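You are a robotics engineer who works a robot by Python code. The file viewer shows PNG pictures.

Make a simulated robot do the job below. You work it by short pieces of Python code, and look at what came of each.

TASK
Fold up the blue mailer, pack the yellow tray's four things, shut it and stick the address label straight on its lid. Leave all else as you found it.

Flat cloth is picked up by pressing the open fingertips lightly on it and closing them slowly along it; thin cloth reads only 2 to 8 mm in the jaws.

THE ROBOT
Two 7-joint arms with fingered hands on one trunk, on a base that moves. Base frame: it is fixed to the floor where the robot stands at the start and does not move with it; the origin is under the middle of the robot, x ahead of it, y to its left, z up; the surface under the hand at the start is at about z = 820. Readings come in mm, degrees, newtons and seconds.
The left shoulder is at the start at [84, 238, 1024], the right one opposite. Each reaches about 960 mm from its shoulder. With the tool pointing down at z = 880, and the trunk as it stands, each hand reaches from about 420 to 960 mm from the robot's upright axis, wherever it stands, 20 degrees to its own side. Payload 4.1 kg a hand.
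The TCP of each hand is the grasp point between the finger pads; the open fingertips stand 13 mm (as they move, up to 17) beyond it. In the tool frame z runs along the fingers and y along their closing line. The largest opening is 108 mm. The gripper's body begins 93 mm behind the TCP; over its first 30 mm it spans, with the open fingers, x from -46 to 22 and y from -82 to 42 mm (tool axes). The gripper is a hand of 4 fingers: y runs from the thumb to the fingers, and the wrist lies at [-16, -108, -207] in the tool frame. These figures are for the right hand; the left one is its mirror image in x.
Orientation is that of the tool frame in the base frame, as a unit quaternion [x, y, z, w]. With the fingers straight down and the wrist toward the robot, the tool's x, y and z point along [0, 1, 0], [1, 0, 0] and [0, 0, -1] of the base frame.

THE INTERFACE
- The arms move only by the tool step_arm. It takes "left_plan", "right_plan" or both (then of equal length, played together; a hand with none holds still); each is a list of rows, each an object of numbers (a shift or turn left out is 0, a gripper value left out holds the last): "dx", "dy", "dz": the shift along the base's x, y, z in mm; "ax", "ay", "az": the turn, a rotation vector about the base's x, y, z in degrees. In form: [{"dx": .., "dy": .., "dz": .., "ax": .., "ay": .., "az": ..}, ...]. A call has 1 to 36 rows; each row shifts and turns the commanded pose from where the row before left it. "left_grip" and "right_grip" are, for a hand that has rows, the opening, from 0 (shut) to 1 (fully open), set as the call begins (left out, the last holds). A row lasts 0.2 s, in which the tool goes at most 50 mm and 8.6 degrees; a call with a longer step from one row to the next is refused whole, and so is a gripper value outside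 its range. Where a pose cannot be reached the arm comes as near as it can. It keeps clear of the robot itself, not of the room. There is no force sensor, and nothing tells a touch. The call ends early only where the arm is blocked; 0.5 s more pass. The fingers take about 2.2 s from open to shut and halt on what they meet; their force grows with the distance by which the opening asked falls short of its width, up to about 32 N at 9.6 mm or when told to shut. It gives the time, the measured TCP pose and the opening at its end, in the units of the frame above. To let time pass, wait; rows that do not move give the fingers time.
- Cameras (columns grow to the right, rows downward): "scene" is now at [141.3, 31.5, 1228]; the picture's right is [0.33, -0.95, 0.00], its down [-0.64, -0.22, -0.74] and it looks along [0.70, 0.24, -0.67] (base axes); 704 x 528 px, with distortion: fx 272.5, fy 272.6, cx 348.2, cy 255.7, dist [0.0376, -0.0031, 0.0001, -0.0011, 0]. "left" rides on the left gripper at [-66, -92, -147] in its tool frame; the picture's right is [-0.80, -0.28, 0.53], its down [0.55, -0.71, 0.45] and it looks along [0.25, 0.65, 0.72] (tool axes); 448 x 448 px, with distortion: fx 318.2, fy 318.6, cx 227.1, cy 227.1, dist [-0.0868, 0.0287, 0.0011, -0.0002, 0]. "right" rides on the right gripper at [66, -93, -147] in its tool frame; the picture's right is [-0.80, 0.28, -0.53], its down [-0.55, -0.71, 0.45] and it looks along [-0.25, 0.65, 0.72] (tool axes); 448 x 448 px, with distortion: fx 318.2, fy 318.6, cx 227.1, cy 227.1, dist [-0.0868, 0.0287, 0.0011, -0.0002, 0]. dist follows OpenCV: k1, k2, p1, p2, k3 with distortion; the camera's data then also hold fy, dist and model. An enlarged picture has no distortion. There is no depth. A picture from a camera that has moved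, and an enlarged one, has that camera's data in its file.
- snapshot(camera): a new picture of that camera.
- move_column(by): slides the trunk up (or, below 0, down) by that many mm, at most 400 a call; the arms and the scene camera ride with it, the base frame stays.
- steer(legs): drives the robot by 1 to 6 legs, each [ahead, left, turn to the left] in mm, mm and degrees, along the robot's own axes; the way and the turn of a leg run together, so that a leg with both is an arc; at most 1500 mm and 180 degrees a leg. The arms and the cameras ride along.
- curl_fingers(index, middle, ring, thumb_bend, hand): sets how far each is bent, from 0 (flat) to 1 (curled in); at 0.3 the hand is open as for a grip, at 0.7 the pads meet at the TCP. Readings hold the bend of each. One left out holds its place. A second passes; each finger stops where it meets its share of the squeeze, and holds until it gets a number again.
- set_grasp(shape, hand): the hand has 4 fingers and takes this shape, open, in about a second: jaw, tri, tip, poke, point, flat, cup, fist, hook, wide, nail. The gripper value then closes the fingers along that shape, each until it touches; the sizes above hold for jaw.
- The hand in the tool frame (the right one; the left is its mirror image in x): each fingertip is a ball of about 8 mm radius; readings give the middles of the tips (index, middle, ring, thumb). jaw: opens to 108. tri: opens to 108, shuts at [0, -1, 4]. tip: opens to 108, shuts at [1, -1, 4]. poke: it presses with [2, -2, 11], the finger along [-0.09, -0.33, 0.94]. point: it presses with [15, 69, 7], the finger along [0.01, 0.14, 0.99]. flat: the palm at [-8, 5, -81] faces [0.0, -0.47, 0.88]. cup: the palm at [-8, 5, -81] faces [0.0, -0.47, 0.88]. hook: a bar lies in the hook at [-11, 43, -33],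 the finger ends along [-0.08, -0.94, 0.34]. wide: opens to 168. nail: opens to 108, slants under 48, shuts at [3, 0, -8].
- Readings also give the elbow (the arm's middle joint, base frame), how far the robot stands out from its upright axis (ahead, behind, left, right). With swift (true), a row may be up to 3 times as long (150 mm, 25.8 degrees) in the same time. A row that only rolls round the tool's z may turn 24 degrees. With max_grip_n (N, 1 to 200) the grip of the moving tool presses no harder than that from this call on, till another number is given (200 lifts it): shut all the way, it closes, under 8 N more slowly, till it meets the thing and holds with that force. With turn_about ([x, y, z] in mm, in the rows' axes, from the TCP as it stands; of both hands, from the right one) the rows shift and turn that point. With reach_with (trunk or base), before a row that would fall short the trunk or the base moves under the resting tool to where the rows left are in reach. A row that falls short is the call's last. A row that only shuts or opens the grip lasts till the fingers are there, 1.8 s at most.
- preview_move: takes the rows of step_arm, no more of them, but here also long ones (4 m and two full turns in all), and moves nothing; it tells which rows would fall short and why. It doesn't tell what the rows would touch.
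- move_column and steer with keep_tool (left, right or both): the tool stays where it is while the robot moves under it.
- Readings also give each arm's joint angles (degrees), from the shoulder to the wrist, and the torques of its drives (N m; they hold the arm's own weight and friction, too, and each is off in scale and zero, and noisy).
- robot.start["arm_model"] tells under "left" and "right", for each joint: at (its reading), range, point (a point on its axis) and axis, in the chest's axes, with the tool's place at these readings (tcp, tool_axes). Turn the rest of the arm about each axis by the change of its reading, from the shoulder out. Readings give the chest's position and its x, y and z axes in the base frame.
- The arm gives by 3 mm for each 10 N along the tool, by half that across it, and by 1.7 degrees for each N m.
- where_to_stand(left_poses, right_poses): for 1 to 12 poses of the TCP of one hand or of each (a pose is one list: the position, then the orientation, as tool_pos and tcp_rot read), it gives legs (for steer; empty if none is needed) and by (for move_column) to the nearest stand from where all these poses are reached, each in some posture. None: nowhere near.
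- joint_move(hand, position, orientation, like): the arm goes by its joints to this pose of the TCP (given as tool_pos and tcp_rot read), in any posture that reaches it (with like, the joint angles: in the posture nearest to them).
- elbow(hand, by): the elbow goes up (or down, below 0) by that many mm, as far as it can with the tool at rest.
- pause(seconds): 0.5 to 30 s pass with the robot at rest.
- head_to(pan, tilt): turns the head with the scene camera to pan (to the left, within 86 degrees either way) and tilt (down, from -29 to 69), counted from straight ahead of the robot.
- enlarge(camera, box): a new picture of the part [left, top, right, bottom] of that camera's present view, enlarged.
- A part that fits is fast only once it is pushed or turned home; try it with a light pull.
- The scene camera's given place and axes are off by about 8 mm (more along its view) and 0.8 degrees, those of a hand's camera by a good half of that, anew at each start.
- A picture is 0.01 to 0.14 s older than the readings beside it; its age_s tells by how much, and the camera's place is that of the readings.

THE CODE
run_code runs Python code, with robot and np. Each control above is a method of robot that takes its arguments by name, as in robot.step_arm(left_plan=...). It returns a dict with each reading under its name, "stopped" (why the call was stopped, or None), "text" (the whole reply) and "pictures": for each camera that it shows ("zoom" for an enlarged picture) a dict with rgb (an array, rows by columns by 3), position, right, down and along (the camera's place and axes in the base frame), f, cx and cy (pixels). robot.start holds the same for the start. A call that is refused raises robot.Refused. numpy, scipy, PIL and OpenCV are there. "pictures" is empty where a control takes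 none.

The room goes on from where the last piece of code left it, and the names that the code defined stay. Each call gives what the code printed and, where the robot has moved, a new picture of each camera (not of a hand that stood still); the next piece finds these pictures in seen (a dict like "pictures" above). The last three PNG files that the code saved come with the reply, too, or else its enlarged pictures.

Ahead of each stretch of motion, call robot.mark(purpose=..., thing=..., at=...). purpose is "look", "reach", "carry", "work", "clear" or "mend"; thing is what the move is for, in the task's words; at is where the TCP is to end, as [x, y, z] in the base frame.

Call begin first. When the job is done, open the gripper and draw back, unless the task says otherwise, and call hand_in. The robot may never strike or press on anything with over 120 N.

Request:
begin()

```text
The code runs in /workdir/runs/start0.
clock: 0.0
left_tool_pos: [537.5, 402.8, 1024.4]
left_tcp_rot: [0.707, 0.708, -0.001, 0.0]
left_gripper_width: 107.5
left_shape: jaw
left_bend: [0.3, 0.3, 0.3, 0.3]
left_fingertips: [[-8.0, 61.0, 3.7], [10.2, 61.7, 3.1], [27.5, 61.5, -0.3], [6.8, -61.1, 1.5]]
left_joint angles: [41.5, 80.7, -1.7, 127.0, 80.5, -98.8, 48.1]
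left_joint torques: [13.44, 13.27, 7.96, -1.78, -1.37, 0.67, 0.01]
left_elbow: [219.6, 596.1, 1018.6]
right_tool_pos: [668.6, -26.6, 1103.9]
right_tcp_rot: [0.707, 0.707, 0.0, 0.0]
right_gripper_width: 107.6
right_shape: jaw
right_bend: [0.3, 0.3, 0.3, 0.3]
right_fingertips: [[9.2, 60.7, 4.7], [-9.6, 61.3, 3.8], [-27.8, 61.7, -0.5], [-7.5, -61.3, 2.5]]
right_joint angles: [105.1, 41.7, -56.9, 74.6, -106.8, 95.8, -127.3]
right_joint torques: [31.26, 6.3, 7.88, -1.61, 0.07, -0.61, 0.0]
right_elbow: [431.2, -327.0, 1192.9]
trunk travel left (down, up): [-525.0, 415.0]
robot x, y, heading: [-1.0, 1.4, -0.2]
stands out: [750.0, 289.0, 678.0, 406.0]
chest position: [5.2, 1.4, 1018.5]
chest axes: [[1.0, 0.0, -0.004], [0.0, 1.0, -0.0015], [0.004, 0.0015, 1.0]]
head pan, tilt: [19.0, 42.1]
at 0 s; pictures: scene, right, left
```

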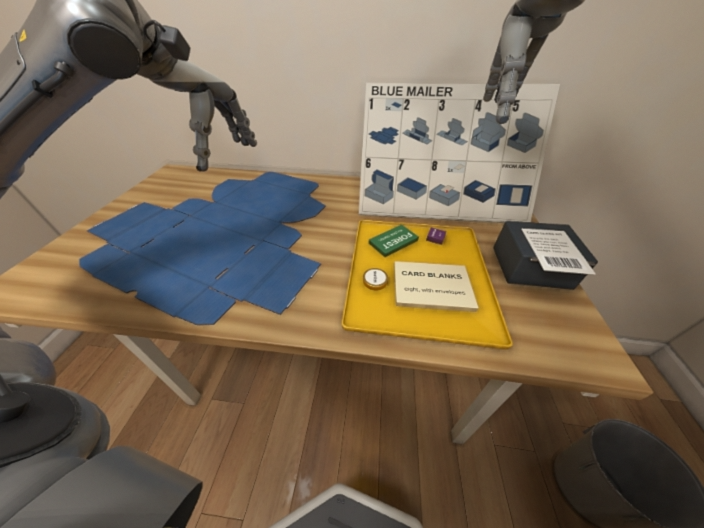

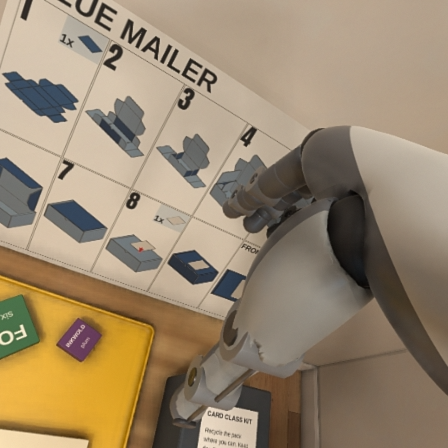

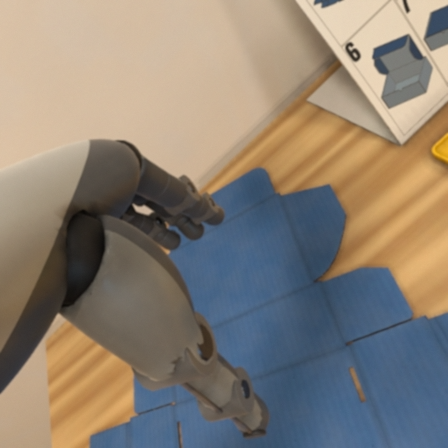

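```python
import json, pickle
from PIL import Image
print(robot.start.keys())
print(robot.start['arm_model'])
for k,v in robot.start['pictures'].items():
    print(k,{a:b for a,b in v.items() if a!='rgb'})
def save(p,name):
    Image.fromarray(p['rgb']).save(name)
r=robot.enlarge(camera='scene',box=[355,75,565,230]); save(r['pictures']['zoom'],'card.png'); print(r['text']); print(r['pictures']['zoom']['rgb'].shape)
r=robot.enlarge(camera='scene',box=[70,150,340,340]); save(r['pictures']['zoom'],'blank.png'); zb=r['pictures']['zoom']
r=robot.enlarge(camera='scene',box=[335,205,605,360]); save(r['pictures']['zoom'],'tray.png'); zt=r['pictures']['zoom']
```

```text
dict_keys(['stopped', 'text', 'clock', 'left_tool_pos', 'left_tcp_rot', 'left_gripper_width', 'left_shape', 'left_bend', 'left_fingertips', 'left_joint angles', 'left_joint torques', 'left_elbow', 'right_tool_pos', 'right_tcp_rot', 'right_gripper_width', 'right_shape', 'right_bend', 'right_fingertips', 'right_joint angles', 'right_joint torques', 'right_elbow', 'trunk travel left (down, up)', 'robot x, y, heading', 'stands out', 'chest position', 'chest axes', 'head pan, tilt', 'pictures', 'arm_model'])
{'left': {'at': [41.51, 80.68, -1.68, 127.0, 80.48, -98.85, 48.13], 'range': [[-66.0, 170.0], [-23.0, 147.0], [-147.0, 147.0], [2.0, 144.0], [-164.0, 164.0], [-115.0, 115.0], [-172.0, 172.0]], 'point': [[65.9, 164.1, 0.8], [80.3, 236.1, 6.2], [114.3, 345.7, 0.2], [217.7, 594.9, 5.5], [285.2, 537.2, 70.9], [420.7, 415.4, 217.4], [454.0, 415.5, 173.7]], 'axis': [[0.0012, -0.9549, -0.2969], [0.7463, -0.1968, 0.6358], [-0.296, -0.9538, 0.0522], [0.574, -0.2213, -0.7884], [-0.4316, 0.7364, -0.521], [-0.5913, -0.6671, -0.4532], [-0.6067, -0.0022, 0.7949]], 'slides': [False, False, False, False, False, False, False], 'tcp':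 [530.2, 399.7, 11.1], 'tool_axes': [[-0.001, 1.0, 0.002], [1.0, 0.001, 0.0062], [0.0062, 0.002, -1.0]]}, 'right': {'at': [105.14, 41.75, -56.88, 74.64, -106.85, 95.82, -127.28], 'range': [[-66.0, 170.0], [-23.0, 147.0], [-147.0, 147.0], [2.0, 144.0], [-164.0, 164.0], [-115.0, 115.0], [-172.0, 172.0]], 'point': [[65.9, -167.2, 0.3], [86.8, -232.7, 26.5], [187.5, -270.3, 67.0], [428.5, -329.3, 173.2], [497.6, -263.4, 228.2], [550.0, -46.3, 297.4], [583.4, -46.2, 253.7]], 'axis': [[-0.0012, -0.9558, 0.2941], [0.2649, -0.2839, -0.9215], [0.8765, -0.3274, 0.3529], [-0.4415, -0.2547, 0.8604], [0.4171, 0.7908, 0.4481], [-0.6324, 0.6066, -0.4818], [0.6071, 0.0019, -0.7946]], 'slides': [False, False, False, False, False, False, False], 'tcp': [659.6, -29.7, 91.2], 'tool_axes': [[-0.0003, 1.0, 0.0021], [1.0, 0.0003, 0.0066], [0.0066, 0.0021, -1.0]]}}
scene {'position': array([ 141.3,   31.5, 1228. ]), 'right': array([ 3.254e-01, -9.456e-01,  1.000e-04]), 'down': array([-0.6368, -0.2192, -0.7392]), 'along': array([ 0.699 ,  0.2405, -0.6734]), 'f': 272.5, 'cx': 348.2, 'cy': 255.7, 'fy': 272.6, 'dist': array([ 0.0376, -0.0031,  0.0001, -0.0011,  0.    ]), 'model': 'radial', 'age_s': 0.024}
right {'position': array([ 576.5,   39.7, 1250.6]), 'right': array([ 0.2831, -0.7983,  0.5315]), 'down': array([-0.7067, -0.5483, -0.4472]), 'along': array([ 0.6485, -0.249 , -0.7193]), 'f': 318.2, 'cx': 227.1, 'cy': 227.1, 'fy': 318.6, 'dist': array([-0.0868,  0.0287,  0.0011, -0.0002,  0.    ]), 'model': 'radial', 'age_s': 0.031}
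left {'position': array([ 444.1,  337.2, 1170.6]), 'right': array([-0.2834, -0.7986, -0.531 ]), 'down': array([-0.7072,  0.548 , -0.4467]), 'along': array([ 0.6477,  0.249 , -0.72  ]), 'f': 318.2, 'cx': 227.1, 'cy': 227.1, 'fy': 318.6, 'dist': array([-0.0868,  0.0287,  0.0011, -0.0002,  0.    ]), 'model': 'radial', 'age_s': 0.028}
3.42 times; it has an f, cx and cy of its own
(525, 704, 3)
at 0 s; pictures: card.png, blank.png, tray.png
```

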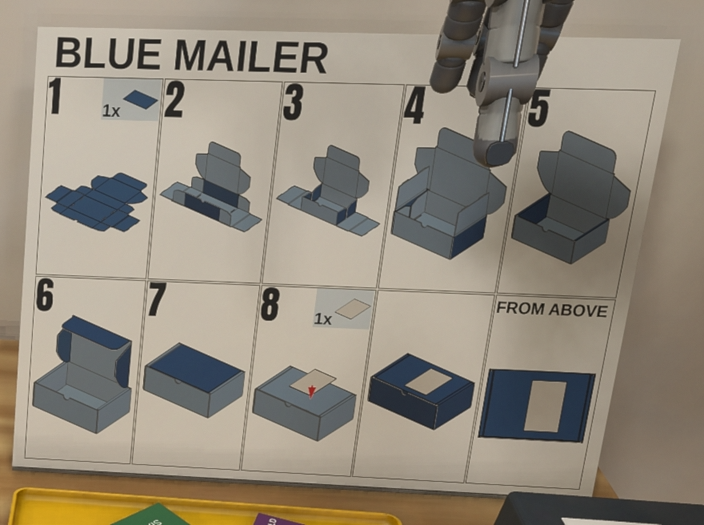

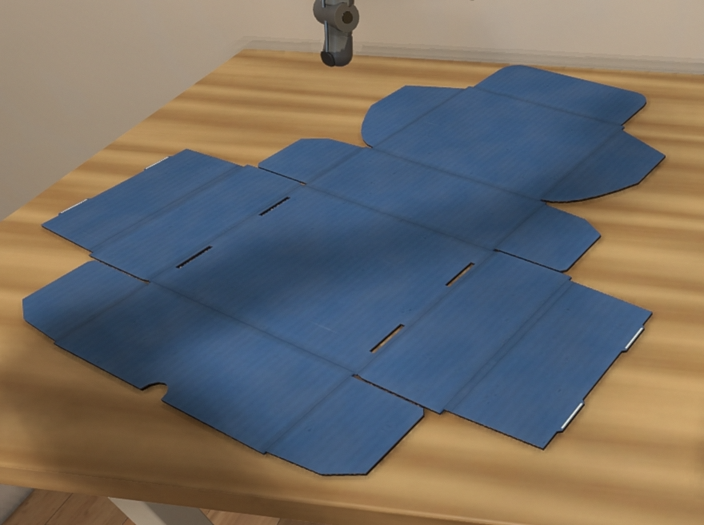

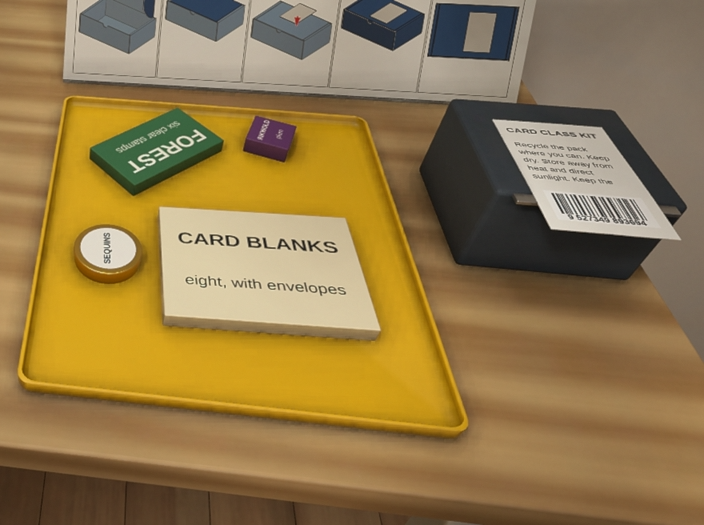

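```python
r=robot.enlarge(camera='scene',box=[365,95,480,170]); save(r['pictures']['zoom'],'card1.png')
r=robot.enlarge(camera='scene',box=[445,95,560,170]); save(r['pictures']['zoom'],'card2.png')
r=robot.enlarge(camera='scene',box=[355,150,475,220]); save(r['pictures']['zoom'],'card3.png')
```

```text
at 0 s; pictures: card1.png, card2.png, card3.png
```

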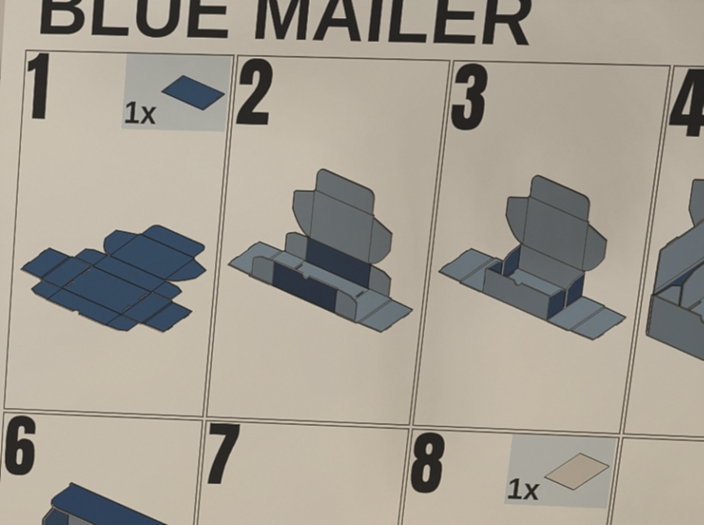

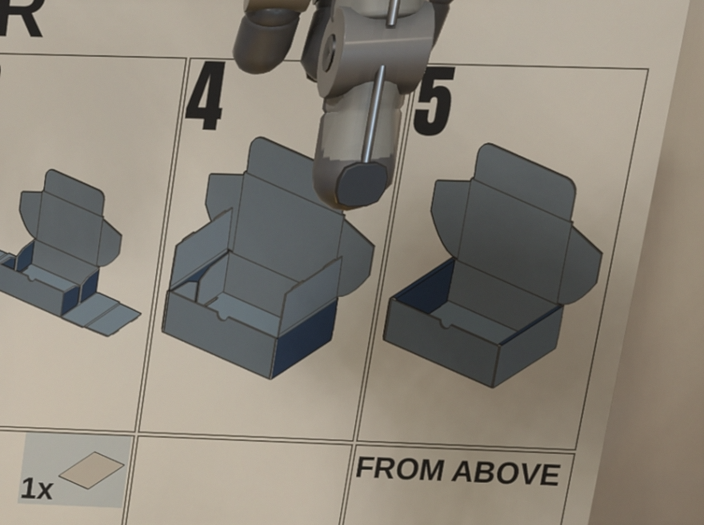

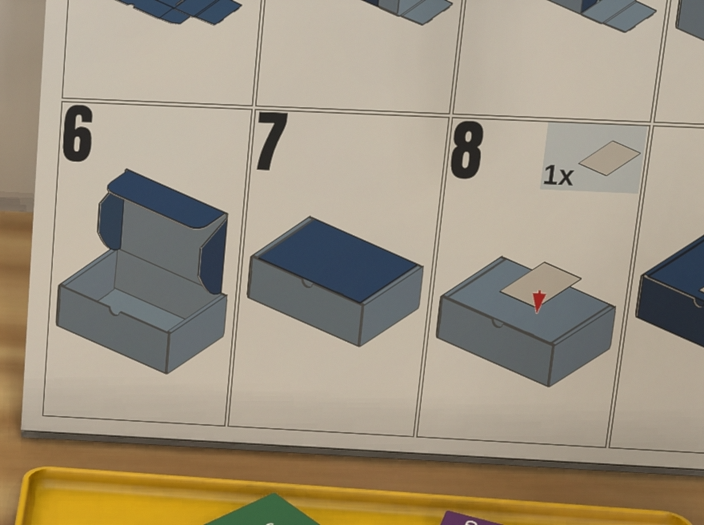

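```python
r=robot.enlarge(camera='right',box=[70,70,270,220]); save(r['pictures']['zoom'],'card4.png')
r=robot.enlarge(camera='scene',box=[440,155,550,225]); save(r['pictures']['zoom'],'card5.png')
r=robot.enlarge(camera='scene',box=[485,210,605,300]); save(r['pictures']['zoom'],'disp.png'); zd=r['pictures']['zoom']
```

```text
at 0 s; pictures: card4.png, card5.png, disp.png
```

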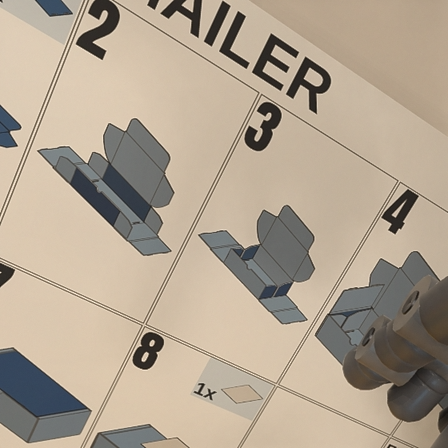

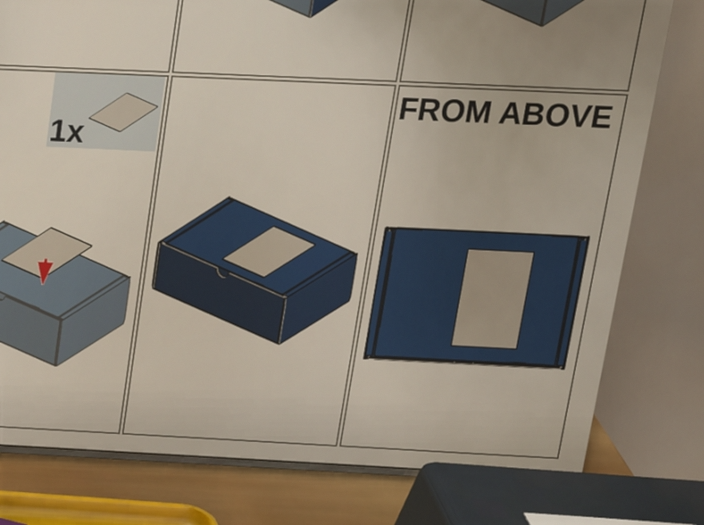

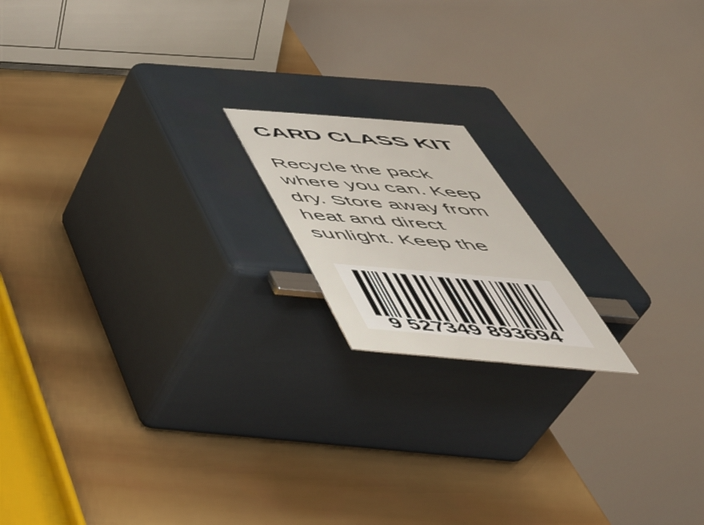

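```python
import cv2
from scipy.spatial.transform import Rotation as Rot
def proj(p,P):
    P=np.asarray(P,float); d=P-np.asarray(p['position'])
    x=d@np.asarray(p['right']); y=d@np.asarray(p['down']); z=d@np.asarray(p['along'])
    x=x/z;y=y/z
    if p.get('dist') is not None:
        k1,k2,p1,p2,k3=p['dist']; r2=x*x+y*y; s=1+k1*r2+k2*r2*r2+k3*r2**3
        x,y=x*s+2*p1*x*y+p2*(r2+2*x*x), y*s+p1*(r2+2*y*y)+2*p2*x*y
    return np.stack([p['f']*x+p['cx'],p.get('fy',p['f'])*y+p['cy']],-1)
def ray(p,u,v):
    x=(u-p['cx'])/p['f']; y=(v-p['cy'])/p.get('fy',p['f'])
    if p.get('dist') is not None:
        q=cv2.undistortPoints(np.array([[[x,y]]],float),np.eye(3),np.asarray(p['dist'],float)); x,y=q[0,0]
    d=x*np.asarray(p['right'])+y*np.asarray(p['down'])+np.asarray(p['along'])
    return np.asarray(p['position'],float),d/np.linalg.norm(d)
def onz(p,u,v,z):
    o,d=ray(p,u,v); return o+d*(z-o[2])/d[2]
def tri(*obs):
    A=np.zeros((3,3));b=np.zeros(3);R=[]
    for p,u,v in obs:
        o,d=ray(p,u,v); M=np.eye(3)-np.outer(d,d);A+=M;b+=M@o;R.append((M,o))
    X=np.linalg.solve(A,b); return X,[round(float(np.linalg.norm(M@(X-o))),1) for M,o in R]
def ortho(p,x0,x1,y0,y1,z,s=1.5,grid=50):
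    xs=np.arange(x1,x0,-1/s); ys=np.arange(y1,y0,-1/s)
    X,Y=np.meshgrid(xs,ys,indexing='ij'); uv=proj(p,np.stack([X,Y,np.full_like(X,z)],-1)).astype(np.float32)
    im=cv2.remap(p['rgb'],uv[...,0],uv[...,1],cv2.INTER_CUBIC)
    if grid:
        for x in range(int(np.ceil(x0/grid))*grid,int(x1),grid):
            r=int((x1-x)*s); cv2.line(im,(0,r),(12,r),(255,255,255),1); cv2.putText(im,str(x),(14,r+4),0,0.4,(255,255,255),1)
            for y in range(int(np.ceil(y0/grid))*grid,int(y1),grid):
                cv2.drawMarker(im,(int((y1-y)*s),r),(255,255,255),cv2.MARKER_CROSS,5,1)
        for y in range(int(np.ceil(y0/grid))*grid,int(y1),grid):
            c=int((y1-y)*s); cv2.putText(im,str(y),(c-12,12),0,0.4,(255,255,255),1)
    return im
S0=robot.start['pictures']
print({a:b for a,b in zb.items() if a!='rgb'})
Image.fromarray(ortho(zb,280,880,130,760,822)).save('o1.png')
Image.fromarray(ortho(S0['left'],280,880,130,760,822)).save('o2.png')
Image.fromarray(ortho(S0['scene'],250,950,-350,850,820,s=0.9,grid=100)).save('o3.png')
```

```text
{'position': array([ 141.3,   31.5, 1228. ]), 'right': array([ 3.254e-01, -9.456e-01,  1.000e-04]), 'down': array([-0.6368, -0.2192, -0.7392]), 'along': array([ 0.699 ,  0.2405, -0.6734]), 'f': 737.2, 'cx': 725.8, 'cy': 290.9, 'age_s': 0.024}
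at 0 s; pictures: o1.png, o2.png, o3.png
```

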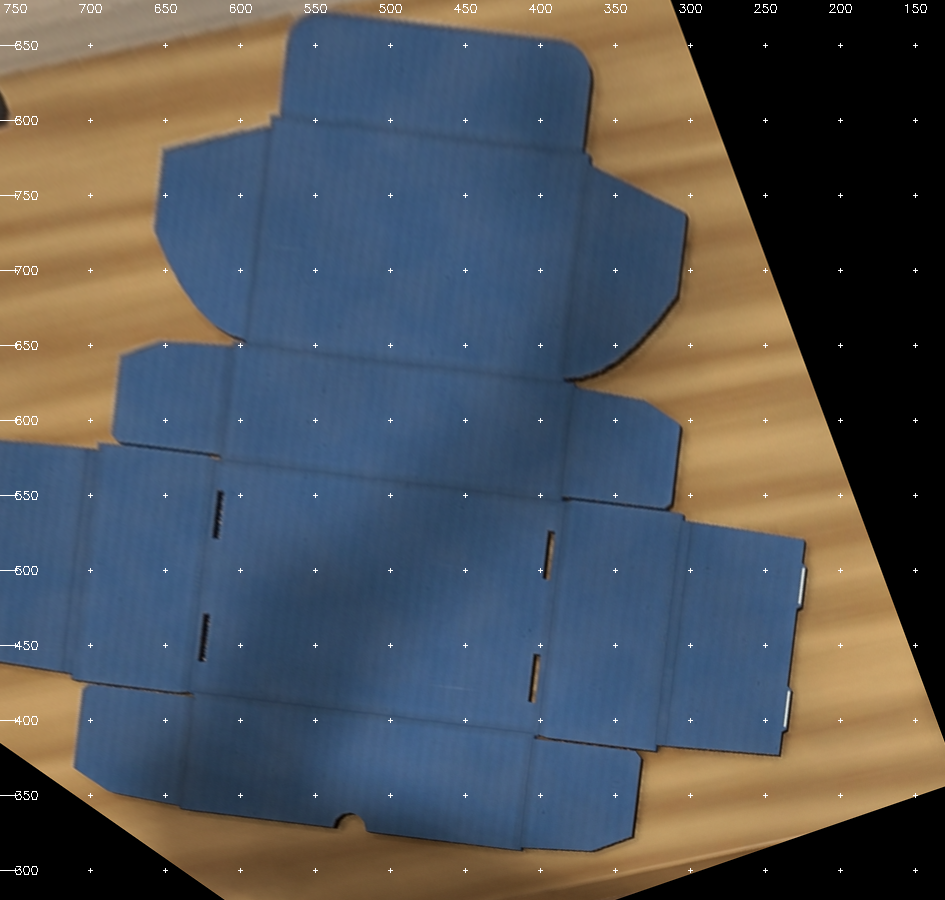

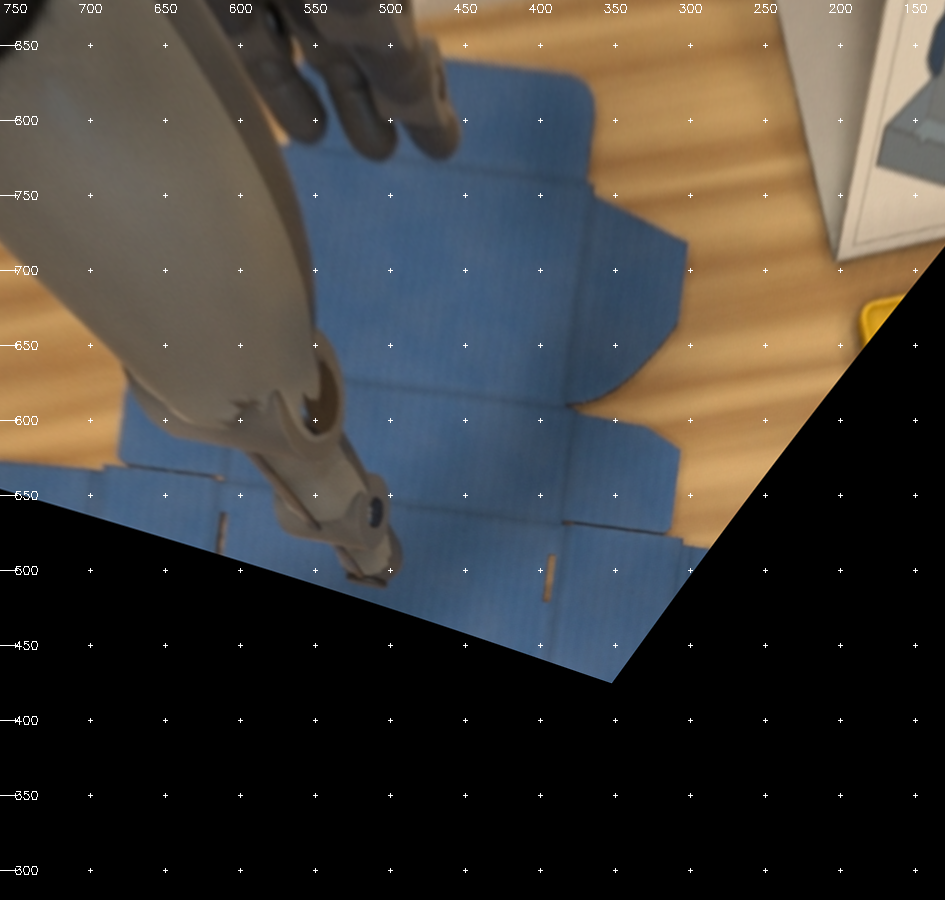

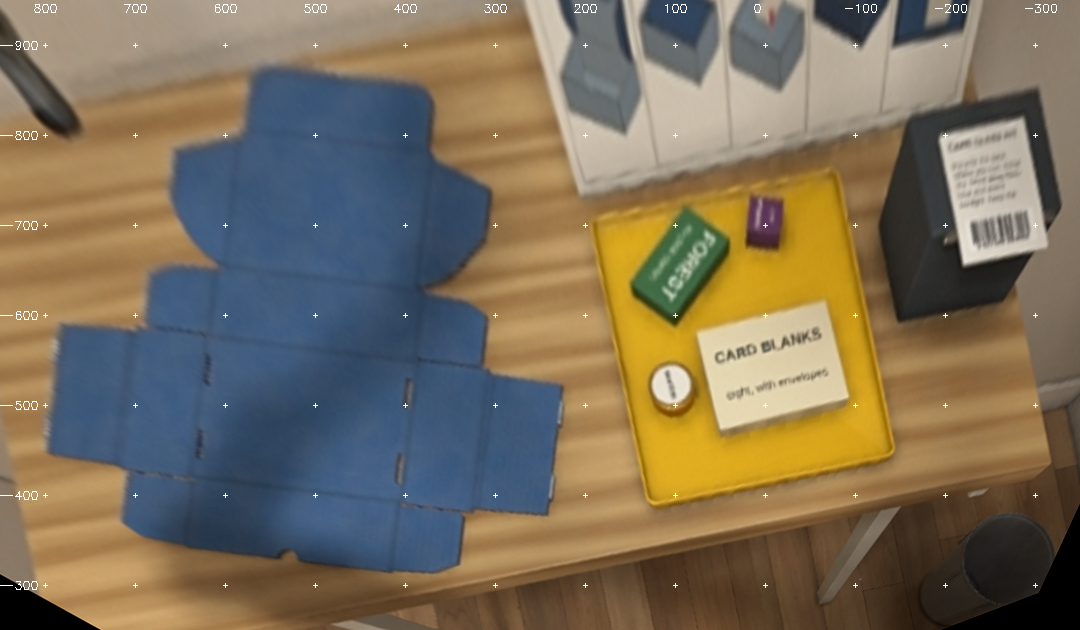

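```python
Z={}
for n,b in dict(a=[215,235,335,325],b=[70,235,190,325],c=[215,160,335,250]).items():
    r=robot.enlarge(camera='scene',box=b); Z[n]=r['pictures']['zoom']; save(Z[n],n+'.png')
```

```text
at 0 s; pictures: a.png, b.png, c.png
```

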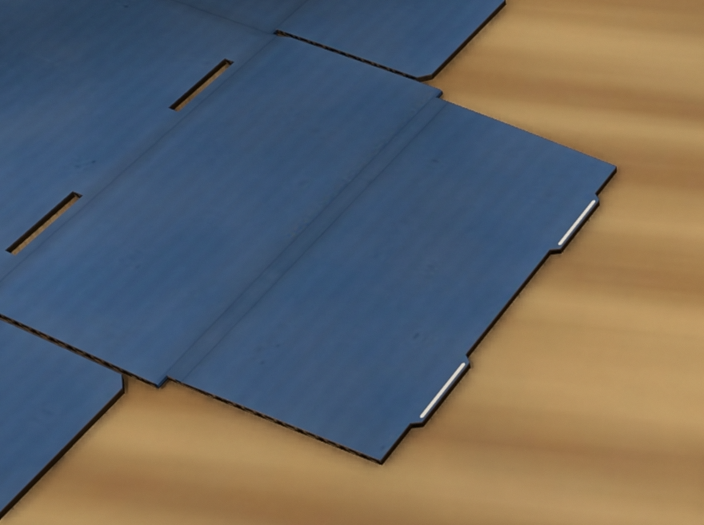

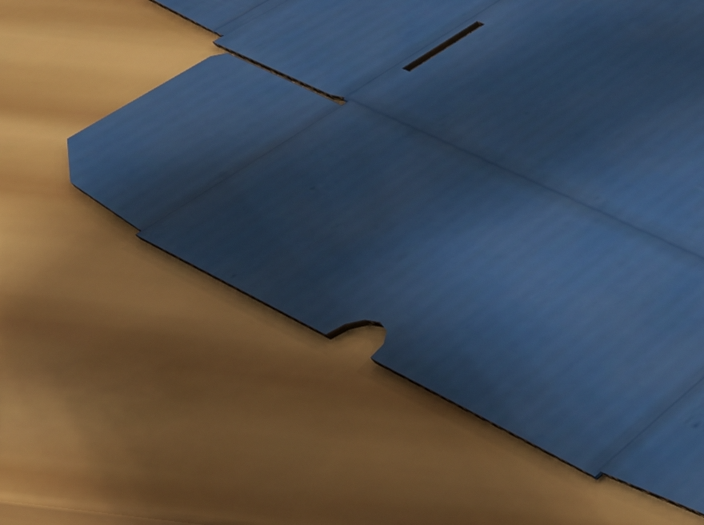

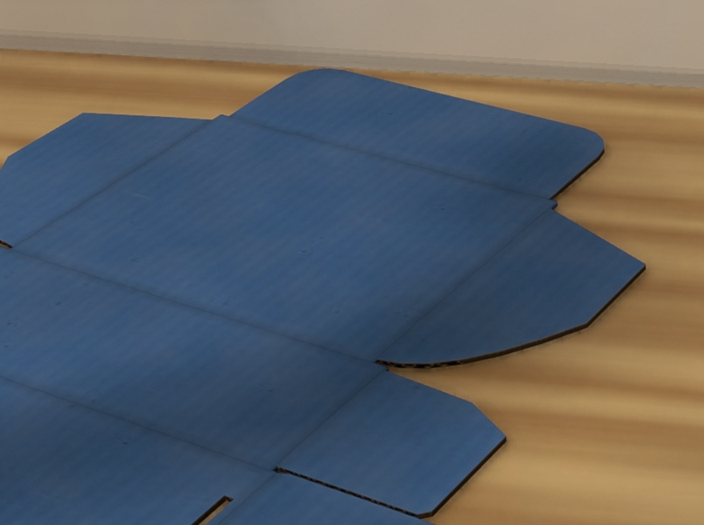

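```python
def tiles(cam,box,n=(2,2)):
    out=[];l,t,r_,b=box;w=(r_-l)/n[0];h=(b-t)/n[1]
    for i in range(n[0]):
        for j in range(n[1]):
            out.append(robot.enlarge(camera=cam,box=[int(l+i*w),int(t+j*h),int(l+(i+1)*w),int(t+(j+1)*h)])['pictures']['zoom'])
    return out
V0=dict(scene=S0['scene'],blank=zb,tray=zt,disp=zd,left=S0['left'],right=S0['right'],**Z)
V0['d']=robot.enlarge(camera='scene',box=[80,175,200,265])['pictures']['zoom']
V0['mid']=robot.enlarge(camera='scene',box=[150,190,270,280])['pictures']['zoom']
V0['items']=robot.enlarge(camera='scene',box=[355,218,485,315])['pictures']['zoom']
V0['lh']=robot.enlarge(camera='scene',box=[120,20,300,180])['pictures']['zoom']
V0['rh']=robot.enlarge(camera='scene',box=[460,0,600,130])['pictures']['zoom']
V0['L1']=robot.enlarge(camera='left',box=[200,150,448,448])['pictures']['zoom']
V0['L2']=robot.enlarge(camera='left',box=[150,130,300,280])['pictures']['zoom']
V0['R1']=robot.enlarge(camera='right',box=[0,280,168,448])['pictures']['zoom']
V0['R2']=robot.enlarge(camera='right',box=[150,320,290,448])['pictures']['zoom']
print(onz(S0['scene'],195,402,0),onz(S0['scene'],458,440,0),onz(S0['scene'],338,487,300),onz(S0['scene'],75,335,0))
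robot.mark(purpose='look',thing='floor in front of the blue mailer',at=[537,403,1024])
r=robot.head_to(pan=58,tilt=42); print(r['text'])
save(V0['lh'],'a.png');save(V0['L2'],'b.png')
```

```text
[3.56261766e+02 7.77596053e+02 2.27373675e-13] [ 569.83629727 -262.7237916     0.        ] [256.84090138  98.5205779  300.        ] [ 428.77844929 1554.25566635    0.        ]
clock: 1.4
left_tool_pos: [537.4, 402.8, 1024.0]
left_tcp_rot: [0.707, 0.708, -0.001, -0.001]
left_gripper_width: 107.5
left_shape: jaw
left_bend: [0.3, 0.3, 0.3, 0.3]
left_fingertips: [[-8.0, 61.0, 3.7], [10.2, 61.7, 3.1], [27.5, 61.5, -0.3], [6.8, -61.1, 1.5]]
left_joint angles: [41.4, 80.7, -1.7, 127.0, 80.5, -98.8, 48.1]
left_joint torques: [13.31, 13.01, 7.79, -2.02, -1.38, 0.65, 0.08]
left_elbow: [219.6, 596.1, 1018.6]
right_tool_pos: [668.5, -26.4, 1104.0]
right_tcp_rot: [0.707, 0.707, -0.001, 0.0]
right_gripper_width: 107.6
right_shape: jaw
right_bend: [0.3, 0.3, 0.3, 0.3]
right_fingertips: [[9.2, 60.7, 4.7], [-9.6, 61.3, 3.8], [-27.8, 61.7, -0.5], [-7.5, -61.3, 2.5]]
right_joint angles: [105.2, 41.7, -56.9, 74.5, -106.8, 95.9, -127.3]
right_joint torques: [31.03, 6.09, 7.93, -1.59, 0.03, -0.59, 0.05]
right_elbow: [431.9, -328.1, 1188.5]
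trunk travel left (down, up): [-525.0, 415.0]
robot x, y, heading: [-1.0, 1.4, -0.2]
stands out: [750.0, 289.0, 678.0, 405.0]
chest position: [5.2, 1.4, 1018.5]
chest axes: [[1.0, 0.0, -0.004], [0.0, 1.0, -0.0015], [0.004, 0.0015, 1.0]]
head pan, tilt: [57.9, 42.1]
at 1 s; pictures: scene, a.png, b.png
```

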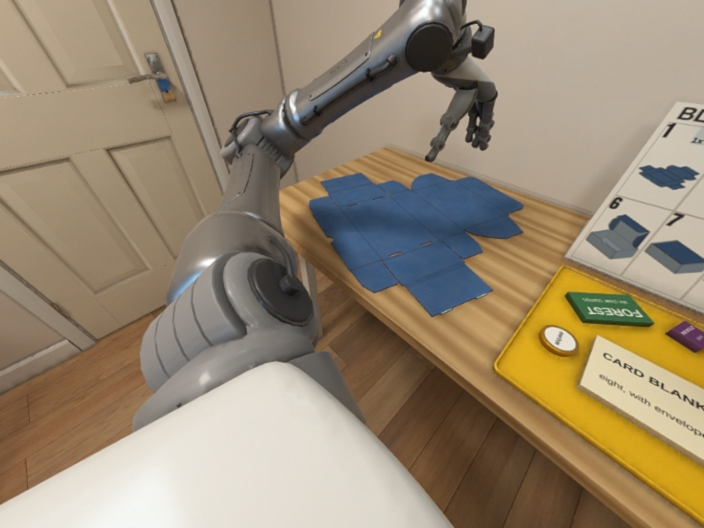

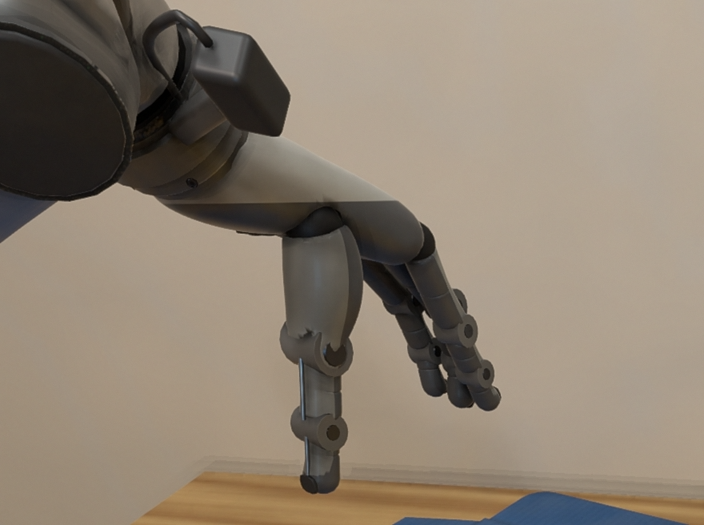

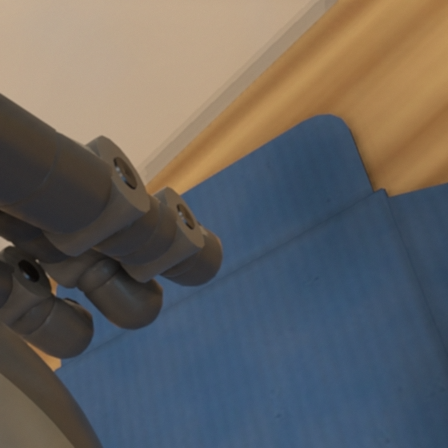

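```python
V1=dict(scene=seen['scene'])
s=V1['scene']; print({a:b for a,b in s.items() if a!='rgb'})
for uv in [(100,340),(0,395),(160,305)]: print(uv,onz(s,*uv,0).round())
for uv in [(388,148),(285,188),(600,500),(585,210)]: print(uv,onz(s,*uv,820).round())
V1['blank']=robot.enlarge(camera='scene',box=[295,160,535,330])['pictures']['zoom']
V1['lh']=robot.enlarge(camera='scene',box=[400,60,530,170])['pictures']['zoom']
V1['items']=robot.enlarge(camera='scene',box=[485,255,704,430])['pictures']['zoom']
save(V1['blank'],'a.png');save(V1['lh'],'b.png')
Image.fromarray(ortho(V1['blank'],280,880,180,830,822)).save('o1.png')
```

```text
{'position': array([ 103.4,   79.2, 1228. ]), 'right': array([ 0.8471, -0.5314, -0.0026]), 'down': array([-0.3591, -0.5689, -0.7399]), 'along': array([ 0.3917,  0.6277, -0.6728]), 'f': 272.5, 'cx': 348.2, 'cy': 255.7, 'fy': 272.6, 'dist': array([ 0.0376, -0.0031,  0.0001, -0.0011,  0.    ]), 'model': 'radial', 'age_s': 0.038}
(100, 340) [-533. 1353.    0.]
(0, 395) [-858. 1268.    0.]
(160, 305) [-272. 1436.    0.]
(388, 148) [803. 904. 820.]
(285, 188) [341. 822. 820.]
(600, 500) [363. -23. 820.]
(585, 210) [965. 278. 820.]
at 1 s; pictures: a.png, b.png, o1.png
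```

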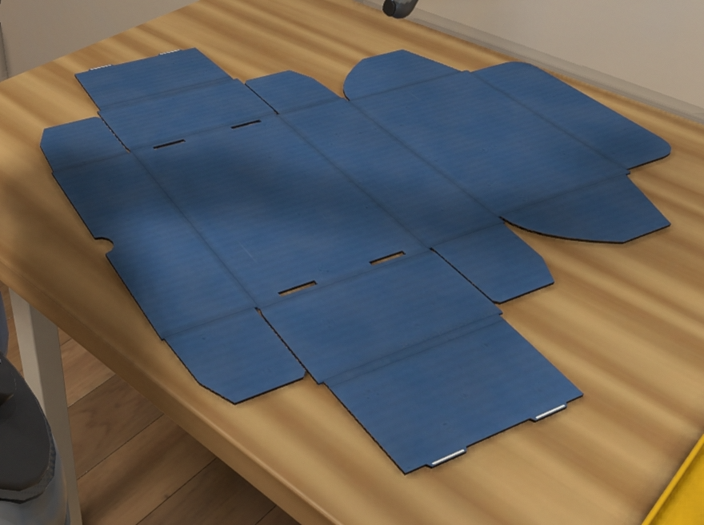

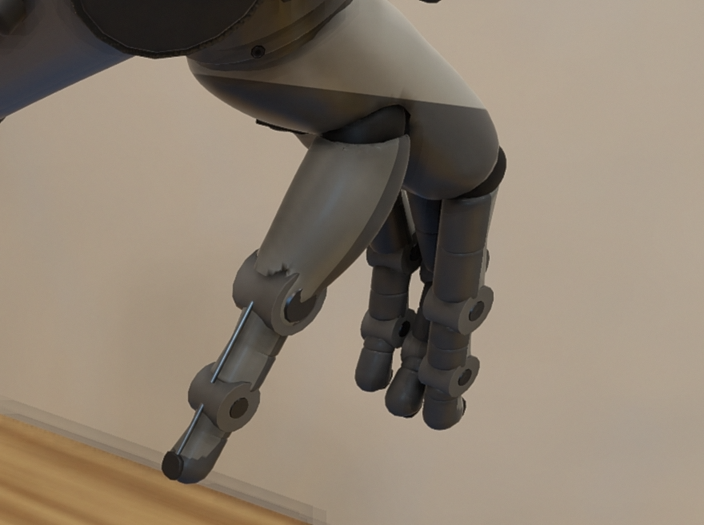

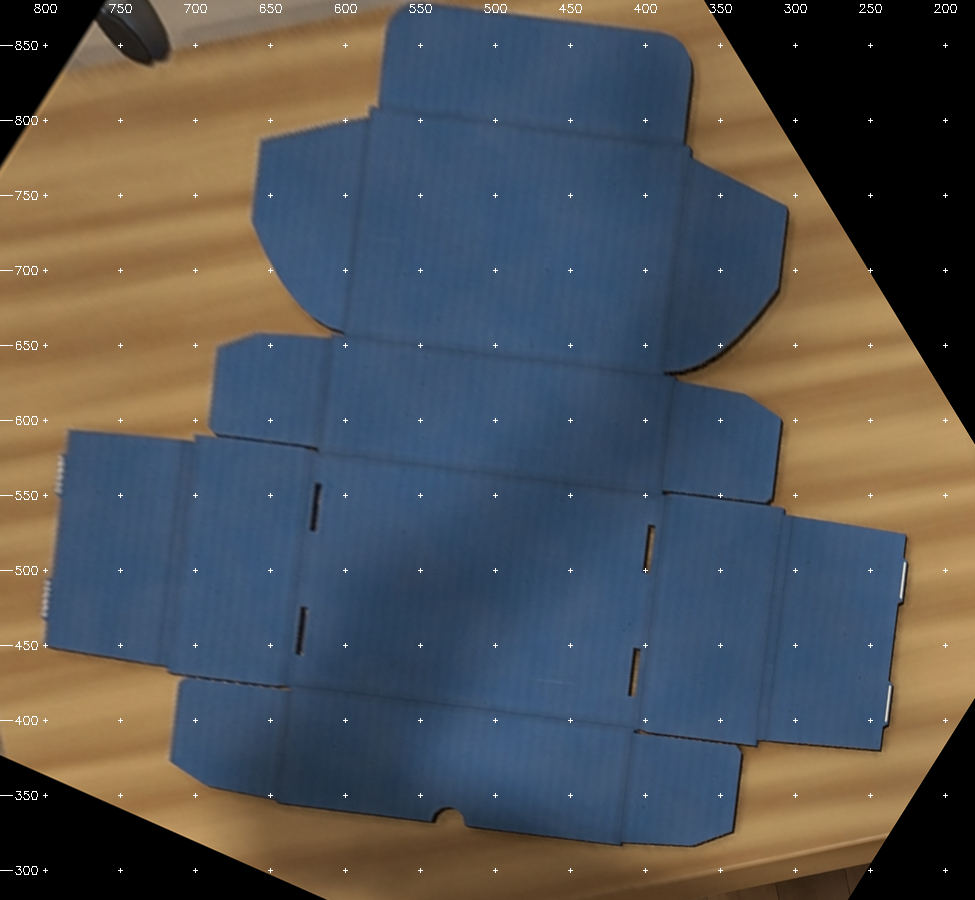

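```python
import time
from scipy.optimize import least_squares
AM=robot.start['arm_model']
def rodr(a,t):
    a=np.asarray(a,float);a=a/np.linalg.norm(a);K=np.array([[0,-a[2],a[1]],[a[2],0,-a[0]],[-a[1],a[0],0]])
    return np.eye(3)+np.sin(t)*K+(1-np.cos(t))*K@K
def fk(h,q,full=False):
    m=AM[h];R=np.eye(3);t=np.zeros(3);pts=[];axs=[]
    for i in range(7):
        p=np.array(m['point'][i]);a=np.array(m['axis'][i])
        pts.append(R@p+t);axs.append(R@a)
        Ri=rodr(a,np.radians(q[i]-m['at'][i]));t=t+R@(p-Ri@p);R=R@Ri
    P=R@np.array(m['tcp'])+t;Rt=R@np.array(m['tool_axes']).T
    return (P,Rt,np.array(pts),np.array(axs)) if full else (P,Rt)
def ik(h,P,Rt,q0,it=60):
    # P,Rt in chest frame
    lo,hi=np.array(AM[h]['range']).T;q=np.array(q0,float);mid=(lo+hi)/2
    for k in range(it):
        p,R,pts,axs=fk(h,q,True)
        e=np.r_[(P-p)/300,Rot.from_matrix(Rt@R.T).as_rotvec()]
        if np.linalg.norm(e)<2e-3 and k>8: break
        J=np.vstack([np.cross(axs,p-pts).T/300,axs.T])
        x=(q-mid)/(hi-mid); W=1/(1+8*np.abs(x)**8)
        Jw=J*W; Ji=(Jw.T@np.linalg.inv(Jw@J.T+1e-3*np.eye(6)))
        dq=Ji@e+(np.eye(7)-Ji@J)@(-0.15*x**5)
        dq*=min(1,0.3/np.abs(dq).max()); q=np.clip(q+np.degrees(dq),lo+1,hi-1)
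    p,R=fk(h,q)
    return q,np.linalg.norm(P-p),np.degrees(Rot.from_matrix(Rt@R.T).magnitude())
R0=np.array([[0,1,0],[1,0,0],[0,0,-1.]])
def Rx(a):return Rot.from_euler('x',a,degrees=True).as_matrix()
def Ry(a):return Rot.from_euler('y',a,degrees=True).as_matrix()
def Rz(a):return Rot.from_euler('z',a,degrees=True).as_matrix()
def ori(yaw=0,pitch=0,roll=0):
    # pitch>0: fingers swing toward tool +y (away from wrist); roll>0: fingers swing to the hand's left
    return Rz(yaw)@Ry(-pitch)@Rx(roll)@R0
qL=np.array(robot.start['left_joint angles']);qR=np.array(robot.start['right_joint angles'])
qLm=qL*np.array([1,1,-1,1,-1,-1,-1])
for ch in (1020,1150):
 for D in (560,):
  for name,u,v in [('front',-160,0),('mid',0,0),('side',0,-120),('far side',0,-290),('lid',240,-150)]:
    print(ch,D,name)
    for pitch in (-40,-20,0,30,60):
        row=[]
        for yaw in (-90,-45,0,45,90,135,180):
            q,e,a=ik('right',np.array([D+u,v,835-ch]),ori(yaw,pitch),qLm)
            lo,hi=np.array(AM['right']['range']).T
            row.append('%4d'%(np.minimum(q-lo,hi-q).min()) if e<3 and a<2 else '   -')
        print('  pitch',pitch,''.join(row))
```

```text
1020 560 front
  pitch -40   23  25  24  23   -  22  21
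  pitch -20   21  22  24  25   -  28  23
  pitch 0   17  19  12  10   -  35  21
  pitch 30    9  16   5   -   -  42  14
  pitch 60    -   -   -   -  17   -   -
1020 560 mid
  pitch -40   24  23  22   6   -  18  20
  pitch -20   19  22  26  14   -  22  18
  pitch 0   15  19  27  21   -  26  13
  pitch 30    3  15  20  21   -  25   -
  pitch 60    -   7   7   7  21   -   -
1020 560 side
  pitch -40   24  23  21   1   -  18  20
  pitch -20   19  22  25   5   -  21  18
  pitch 0   15  19  26   9   -  22  12
  pitch 30    8  15   7  20   -  19   -
  pitch 60    -   8   -  13   -   -   -
1020 560 far side
  pitch -40   23  21  18   -   -  17  20
  pitch -20   18  22  26   -   -  18  17
  pitch 0   14  19  26   -   -  17  10
  pitch 30    9  12   7   -   -   5   -
  pitch 60    -   2   -  24   -   -   -
1020 560 lid
  pitch -40   20   -   -   -   -  20  20
  pitch -20   16  26  10   -   -   -   -
  pitch 0    -  27  30   -   -   -   -
  pitch 30    -  24  10   -   -   -   -
  pitch 60    -  14   -  21   -   -   -
1150 560 front
  pitch -40   25  27  26  26   -  17  19
  pitch -20   22  23  25  26   -  26  23
  pitch 0   17  18  15  12  19  33  21
  pitch 30    9  11  11   3   -  37  14
  pitch 60    -   -   -   1  12   -   -
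1150 560 mid
  pitch -40   26  26  26   5   -  19  21
  pitch -20   20  24  30  15   -  23  20
  pitch 0   16  20  28  25   -  27  15
  pitch 30    2  13  14  12   -  22   -
  pitch 60    -   1   2   4  19   -   -
1150 560 side
  pitch -40   27  26  25   1   -  19  21
  pitch -20   21  24  31   7   -  23  20
  pitch 0   16  20  26  17   -  24  15
  pitch 30    8  13   4  23   -  17   -
  pitch 60    -   3   -   9   -   -   -
1150 560 far side
  pitch -40   27  25  23   -   -  19  23
  pitch -20   21  26  32   -   -  21  20
  pitch 0   17  22  28   -   -  19  13
  pitch 30   10  12   -  26   -   5   -
  pitch 60    -   -   -  17   -   -   -
1150 560 lid
  pitch -40   17   -   -   -   -  14  27
  pitch -20    8  27   9   -   -   -   -
  pitch 0    -  33  33   -   -   -   -
  pitch 30    -  24   1  24   -   -   -
  pitch 60    -  17   -  22   -   -   -
at 1 s; pictures: none, as the robot has not moved
```

```python
r=robot.enlarge(camera='scene',box=[410,115,500,175]); save(r['pictures']['zoom'],'a.png'); V1['tips']=r['pictures']['zoom']
r=robot.enlarge(camera='left',box=[205,365,285,445]); save(r['pictures']['zoom'],'b.png'); V0['Lth']=r['pictures']['zoom']
save(V0['rh'],'c.png')
```

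```text
at 1 s; pictures: a.png, b.png, c.png
```

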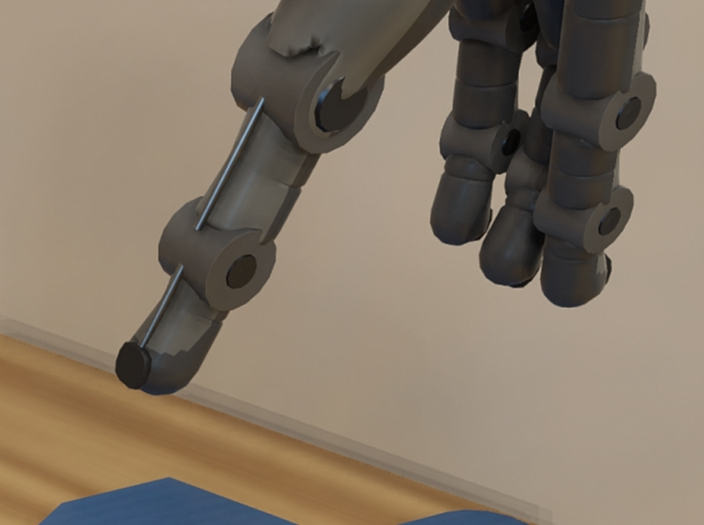

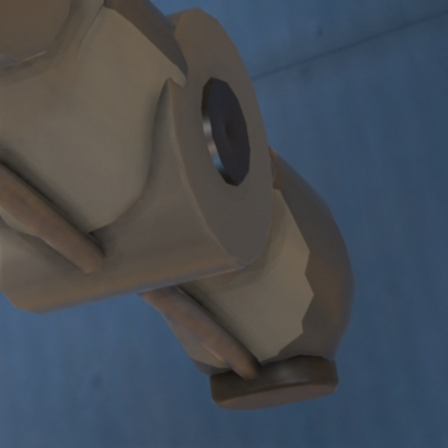

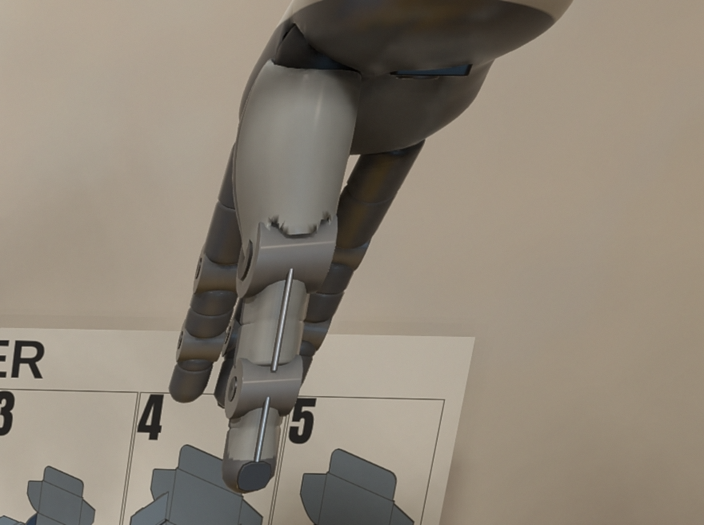

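```python
ST0=r0=robot.start
def brief(r):
    print('t',r['clock'],'stopped',r['stopped'])
    for h in ('left','right'):
        print(h,r[h+'_tool_pos'],r[h+'_tcp_rot'],r[h+'_shape'],r[h+'_gripper_width'],'q',r[h+'_joint angles'])
robot.mark(purpose='reach',thing='blue mailer',at=[577,468,1224])
r=robot.move_column(by=120); brief(r)
r=robot.steer(legs=[[-114,564,-6.4]]); brief(r); print(r['robot x, y, heading'])
r=robot.head_to(pan=0,tilt=46); print(r['text']); last=r
```

```text
t 3.5 stopped None
left [540.2, 402.6, 1142.4] [0.707, 0.707, -0.001, -0.001] jaw 107.5 q [41.8, 80.8, -1.9, 126.8, 80.7, -98.9, 48.1]
right [670.8, -25.8, 1223.5] [0.707, 0.707, -0.002, 0.0] jaw 107.6 q [105.3, 41.7, -56.9, 74.3, -106.8, 95.9, -127.5]
t 7.4 stopped None
left [498.1, 927.3, 1142.3] [0.746, 0.666, -0.002, 0.0] jaw 107.5 q [41.6, 80.8, -1.7, 126.9, 80.7, -98.8, 48.1]
right [579.4, 487.6, 1223.3] [0.745, 0.667, -0.003, 0.0] jaw 107.6 q [105.3, 41.7, -56.9, 74.5, -106.7, 95.9, -127.4]
[-81.2, 587.4, -6.5]
clock: 9.0
left_tool_pos: [499.2, 926.7, 1143.4]
left_tcp_rot: [0.746, 0.666, -0.002, -0.001]
left_gripper_width: 107.5
left_shape: jaw
left_bend: [0.3, 0.3, 0.3, 0.3]
left_fingertips: [[-8.0, 61.0, 3.7], [10.2, 61.7, 3.1], [27.5, 61.5, -0.3], [6.8, -61.1, 1.5]]
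left_joint angles: [41.6, 80.8, -1.7, 126.9, 80.7, -98.8, 48.2]
left_joint torques: [13.75, 13.04, 7.92, -2.38, -1.44, 0.68, 0.05]
left_elbow: [205.9, 1153.5, 1143.0]
right_tool_pos: [580.4, 485.8, 1224.0]
right_tcp_rot: [0.745, 0.667, -0.001, 0.0]
right_gripper_width: 107.6
right_shape: jaw
right_bend: [0.3, 0.3, 0.3, 0.3]
right_fingertips: [[9.2, 60.7, 4.7], [-9.6, 61.3, 3.8], [-27.8, 61.7, -0.5], [-7.5, -61.3, 2.5]]
right_joint angles: [105.3, 41.7, -56.9, 74.5, -106.7, 95.9, -127.4]
right_joint torques: [31.1, 6.03, 7.88, -1.56, 0.03, -0.61, 0.01]
right_elbow: [312.4, 210.6, 1309.0]
trunk travel left (down, up): [-644.0, 296.0]
robot x, y, heading: [-81.2, 587.3, -6.5]
stands out: [750.0, 289.0, 678.0, 405.0]
chest position: [-75.7, 587.3, 1137.6]
chest axes: [[0.9938, -0.1109, -0.004], [0.1109, 0.9938, -0.0015], [0.0042, 0.001, 1.0]]
head pan, tilt: [0.1, 46.0]
at 9 s; pictures: scene, right, left
```

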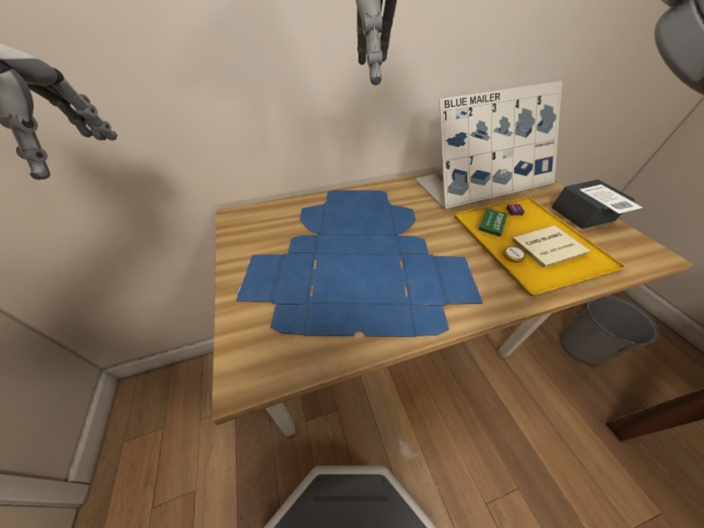

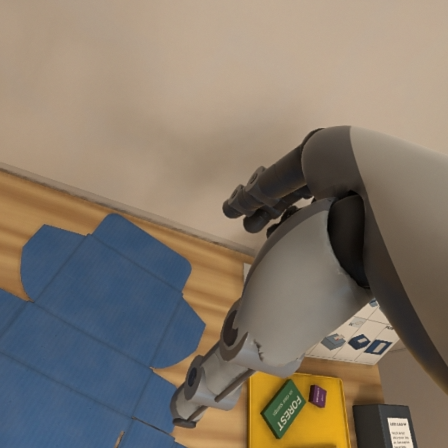

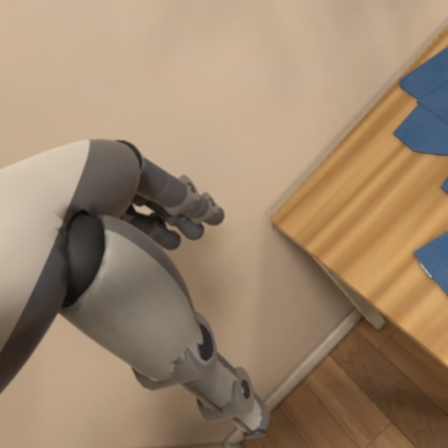

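```python
def Zm(cam,box,name=None):
    p=robot.enlarge(camera=cam,box=[int(b) for b in box])['pictures']['zoom']
    if name: save(p,name)
    return p
V2=dict(seen); ST2=last
V2['a']=Zm('scene',[370,245,490,340],'a.png')
V2['b']=Zm('scene',[230,245,350,340],'b.png')
V2['c']=Zm('scene',[285,180,435,275],'c.png')
V2['blank']=Zm('scene',[230,170,490,350])
V2['items']=Zm('scene',[445,175,650,305])
V2['R1']=Zm('right',[0,200,230,448]);V2['R2']=Zm('right',[240,330,440,448])
V2['L1']=Zm('left',[260,50,448,320])
V2['lh']=Zm('scene',[0,90,130,190]);V2['rh']=Zm('scene',[315,0,435,90])
```

```text
at 9 s; pictures: a.png, b.png, c.png
```

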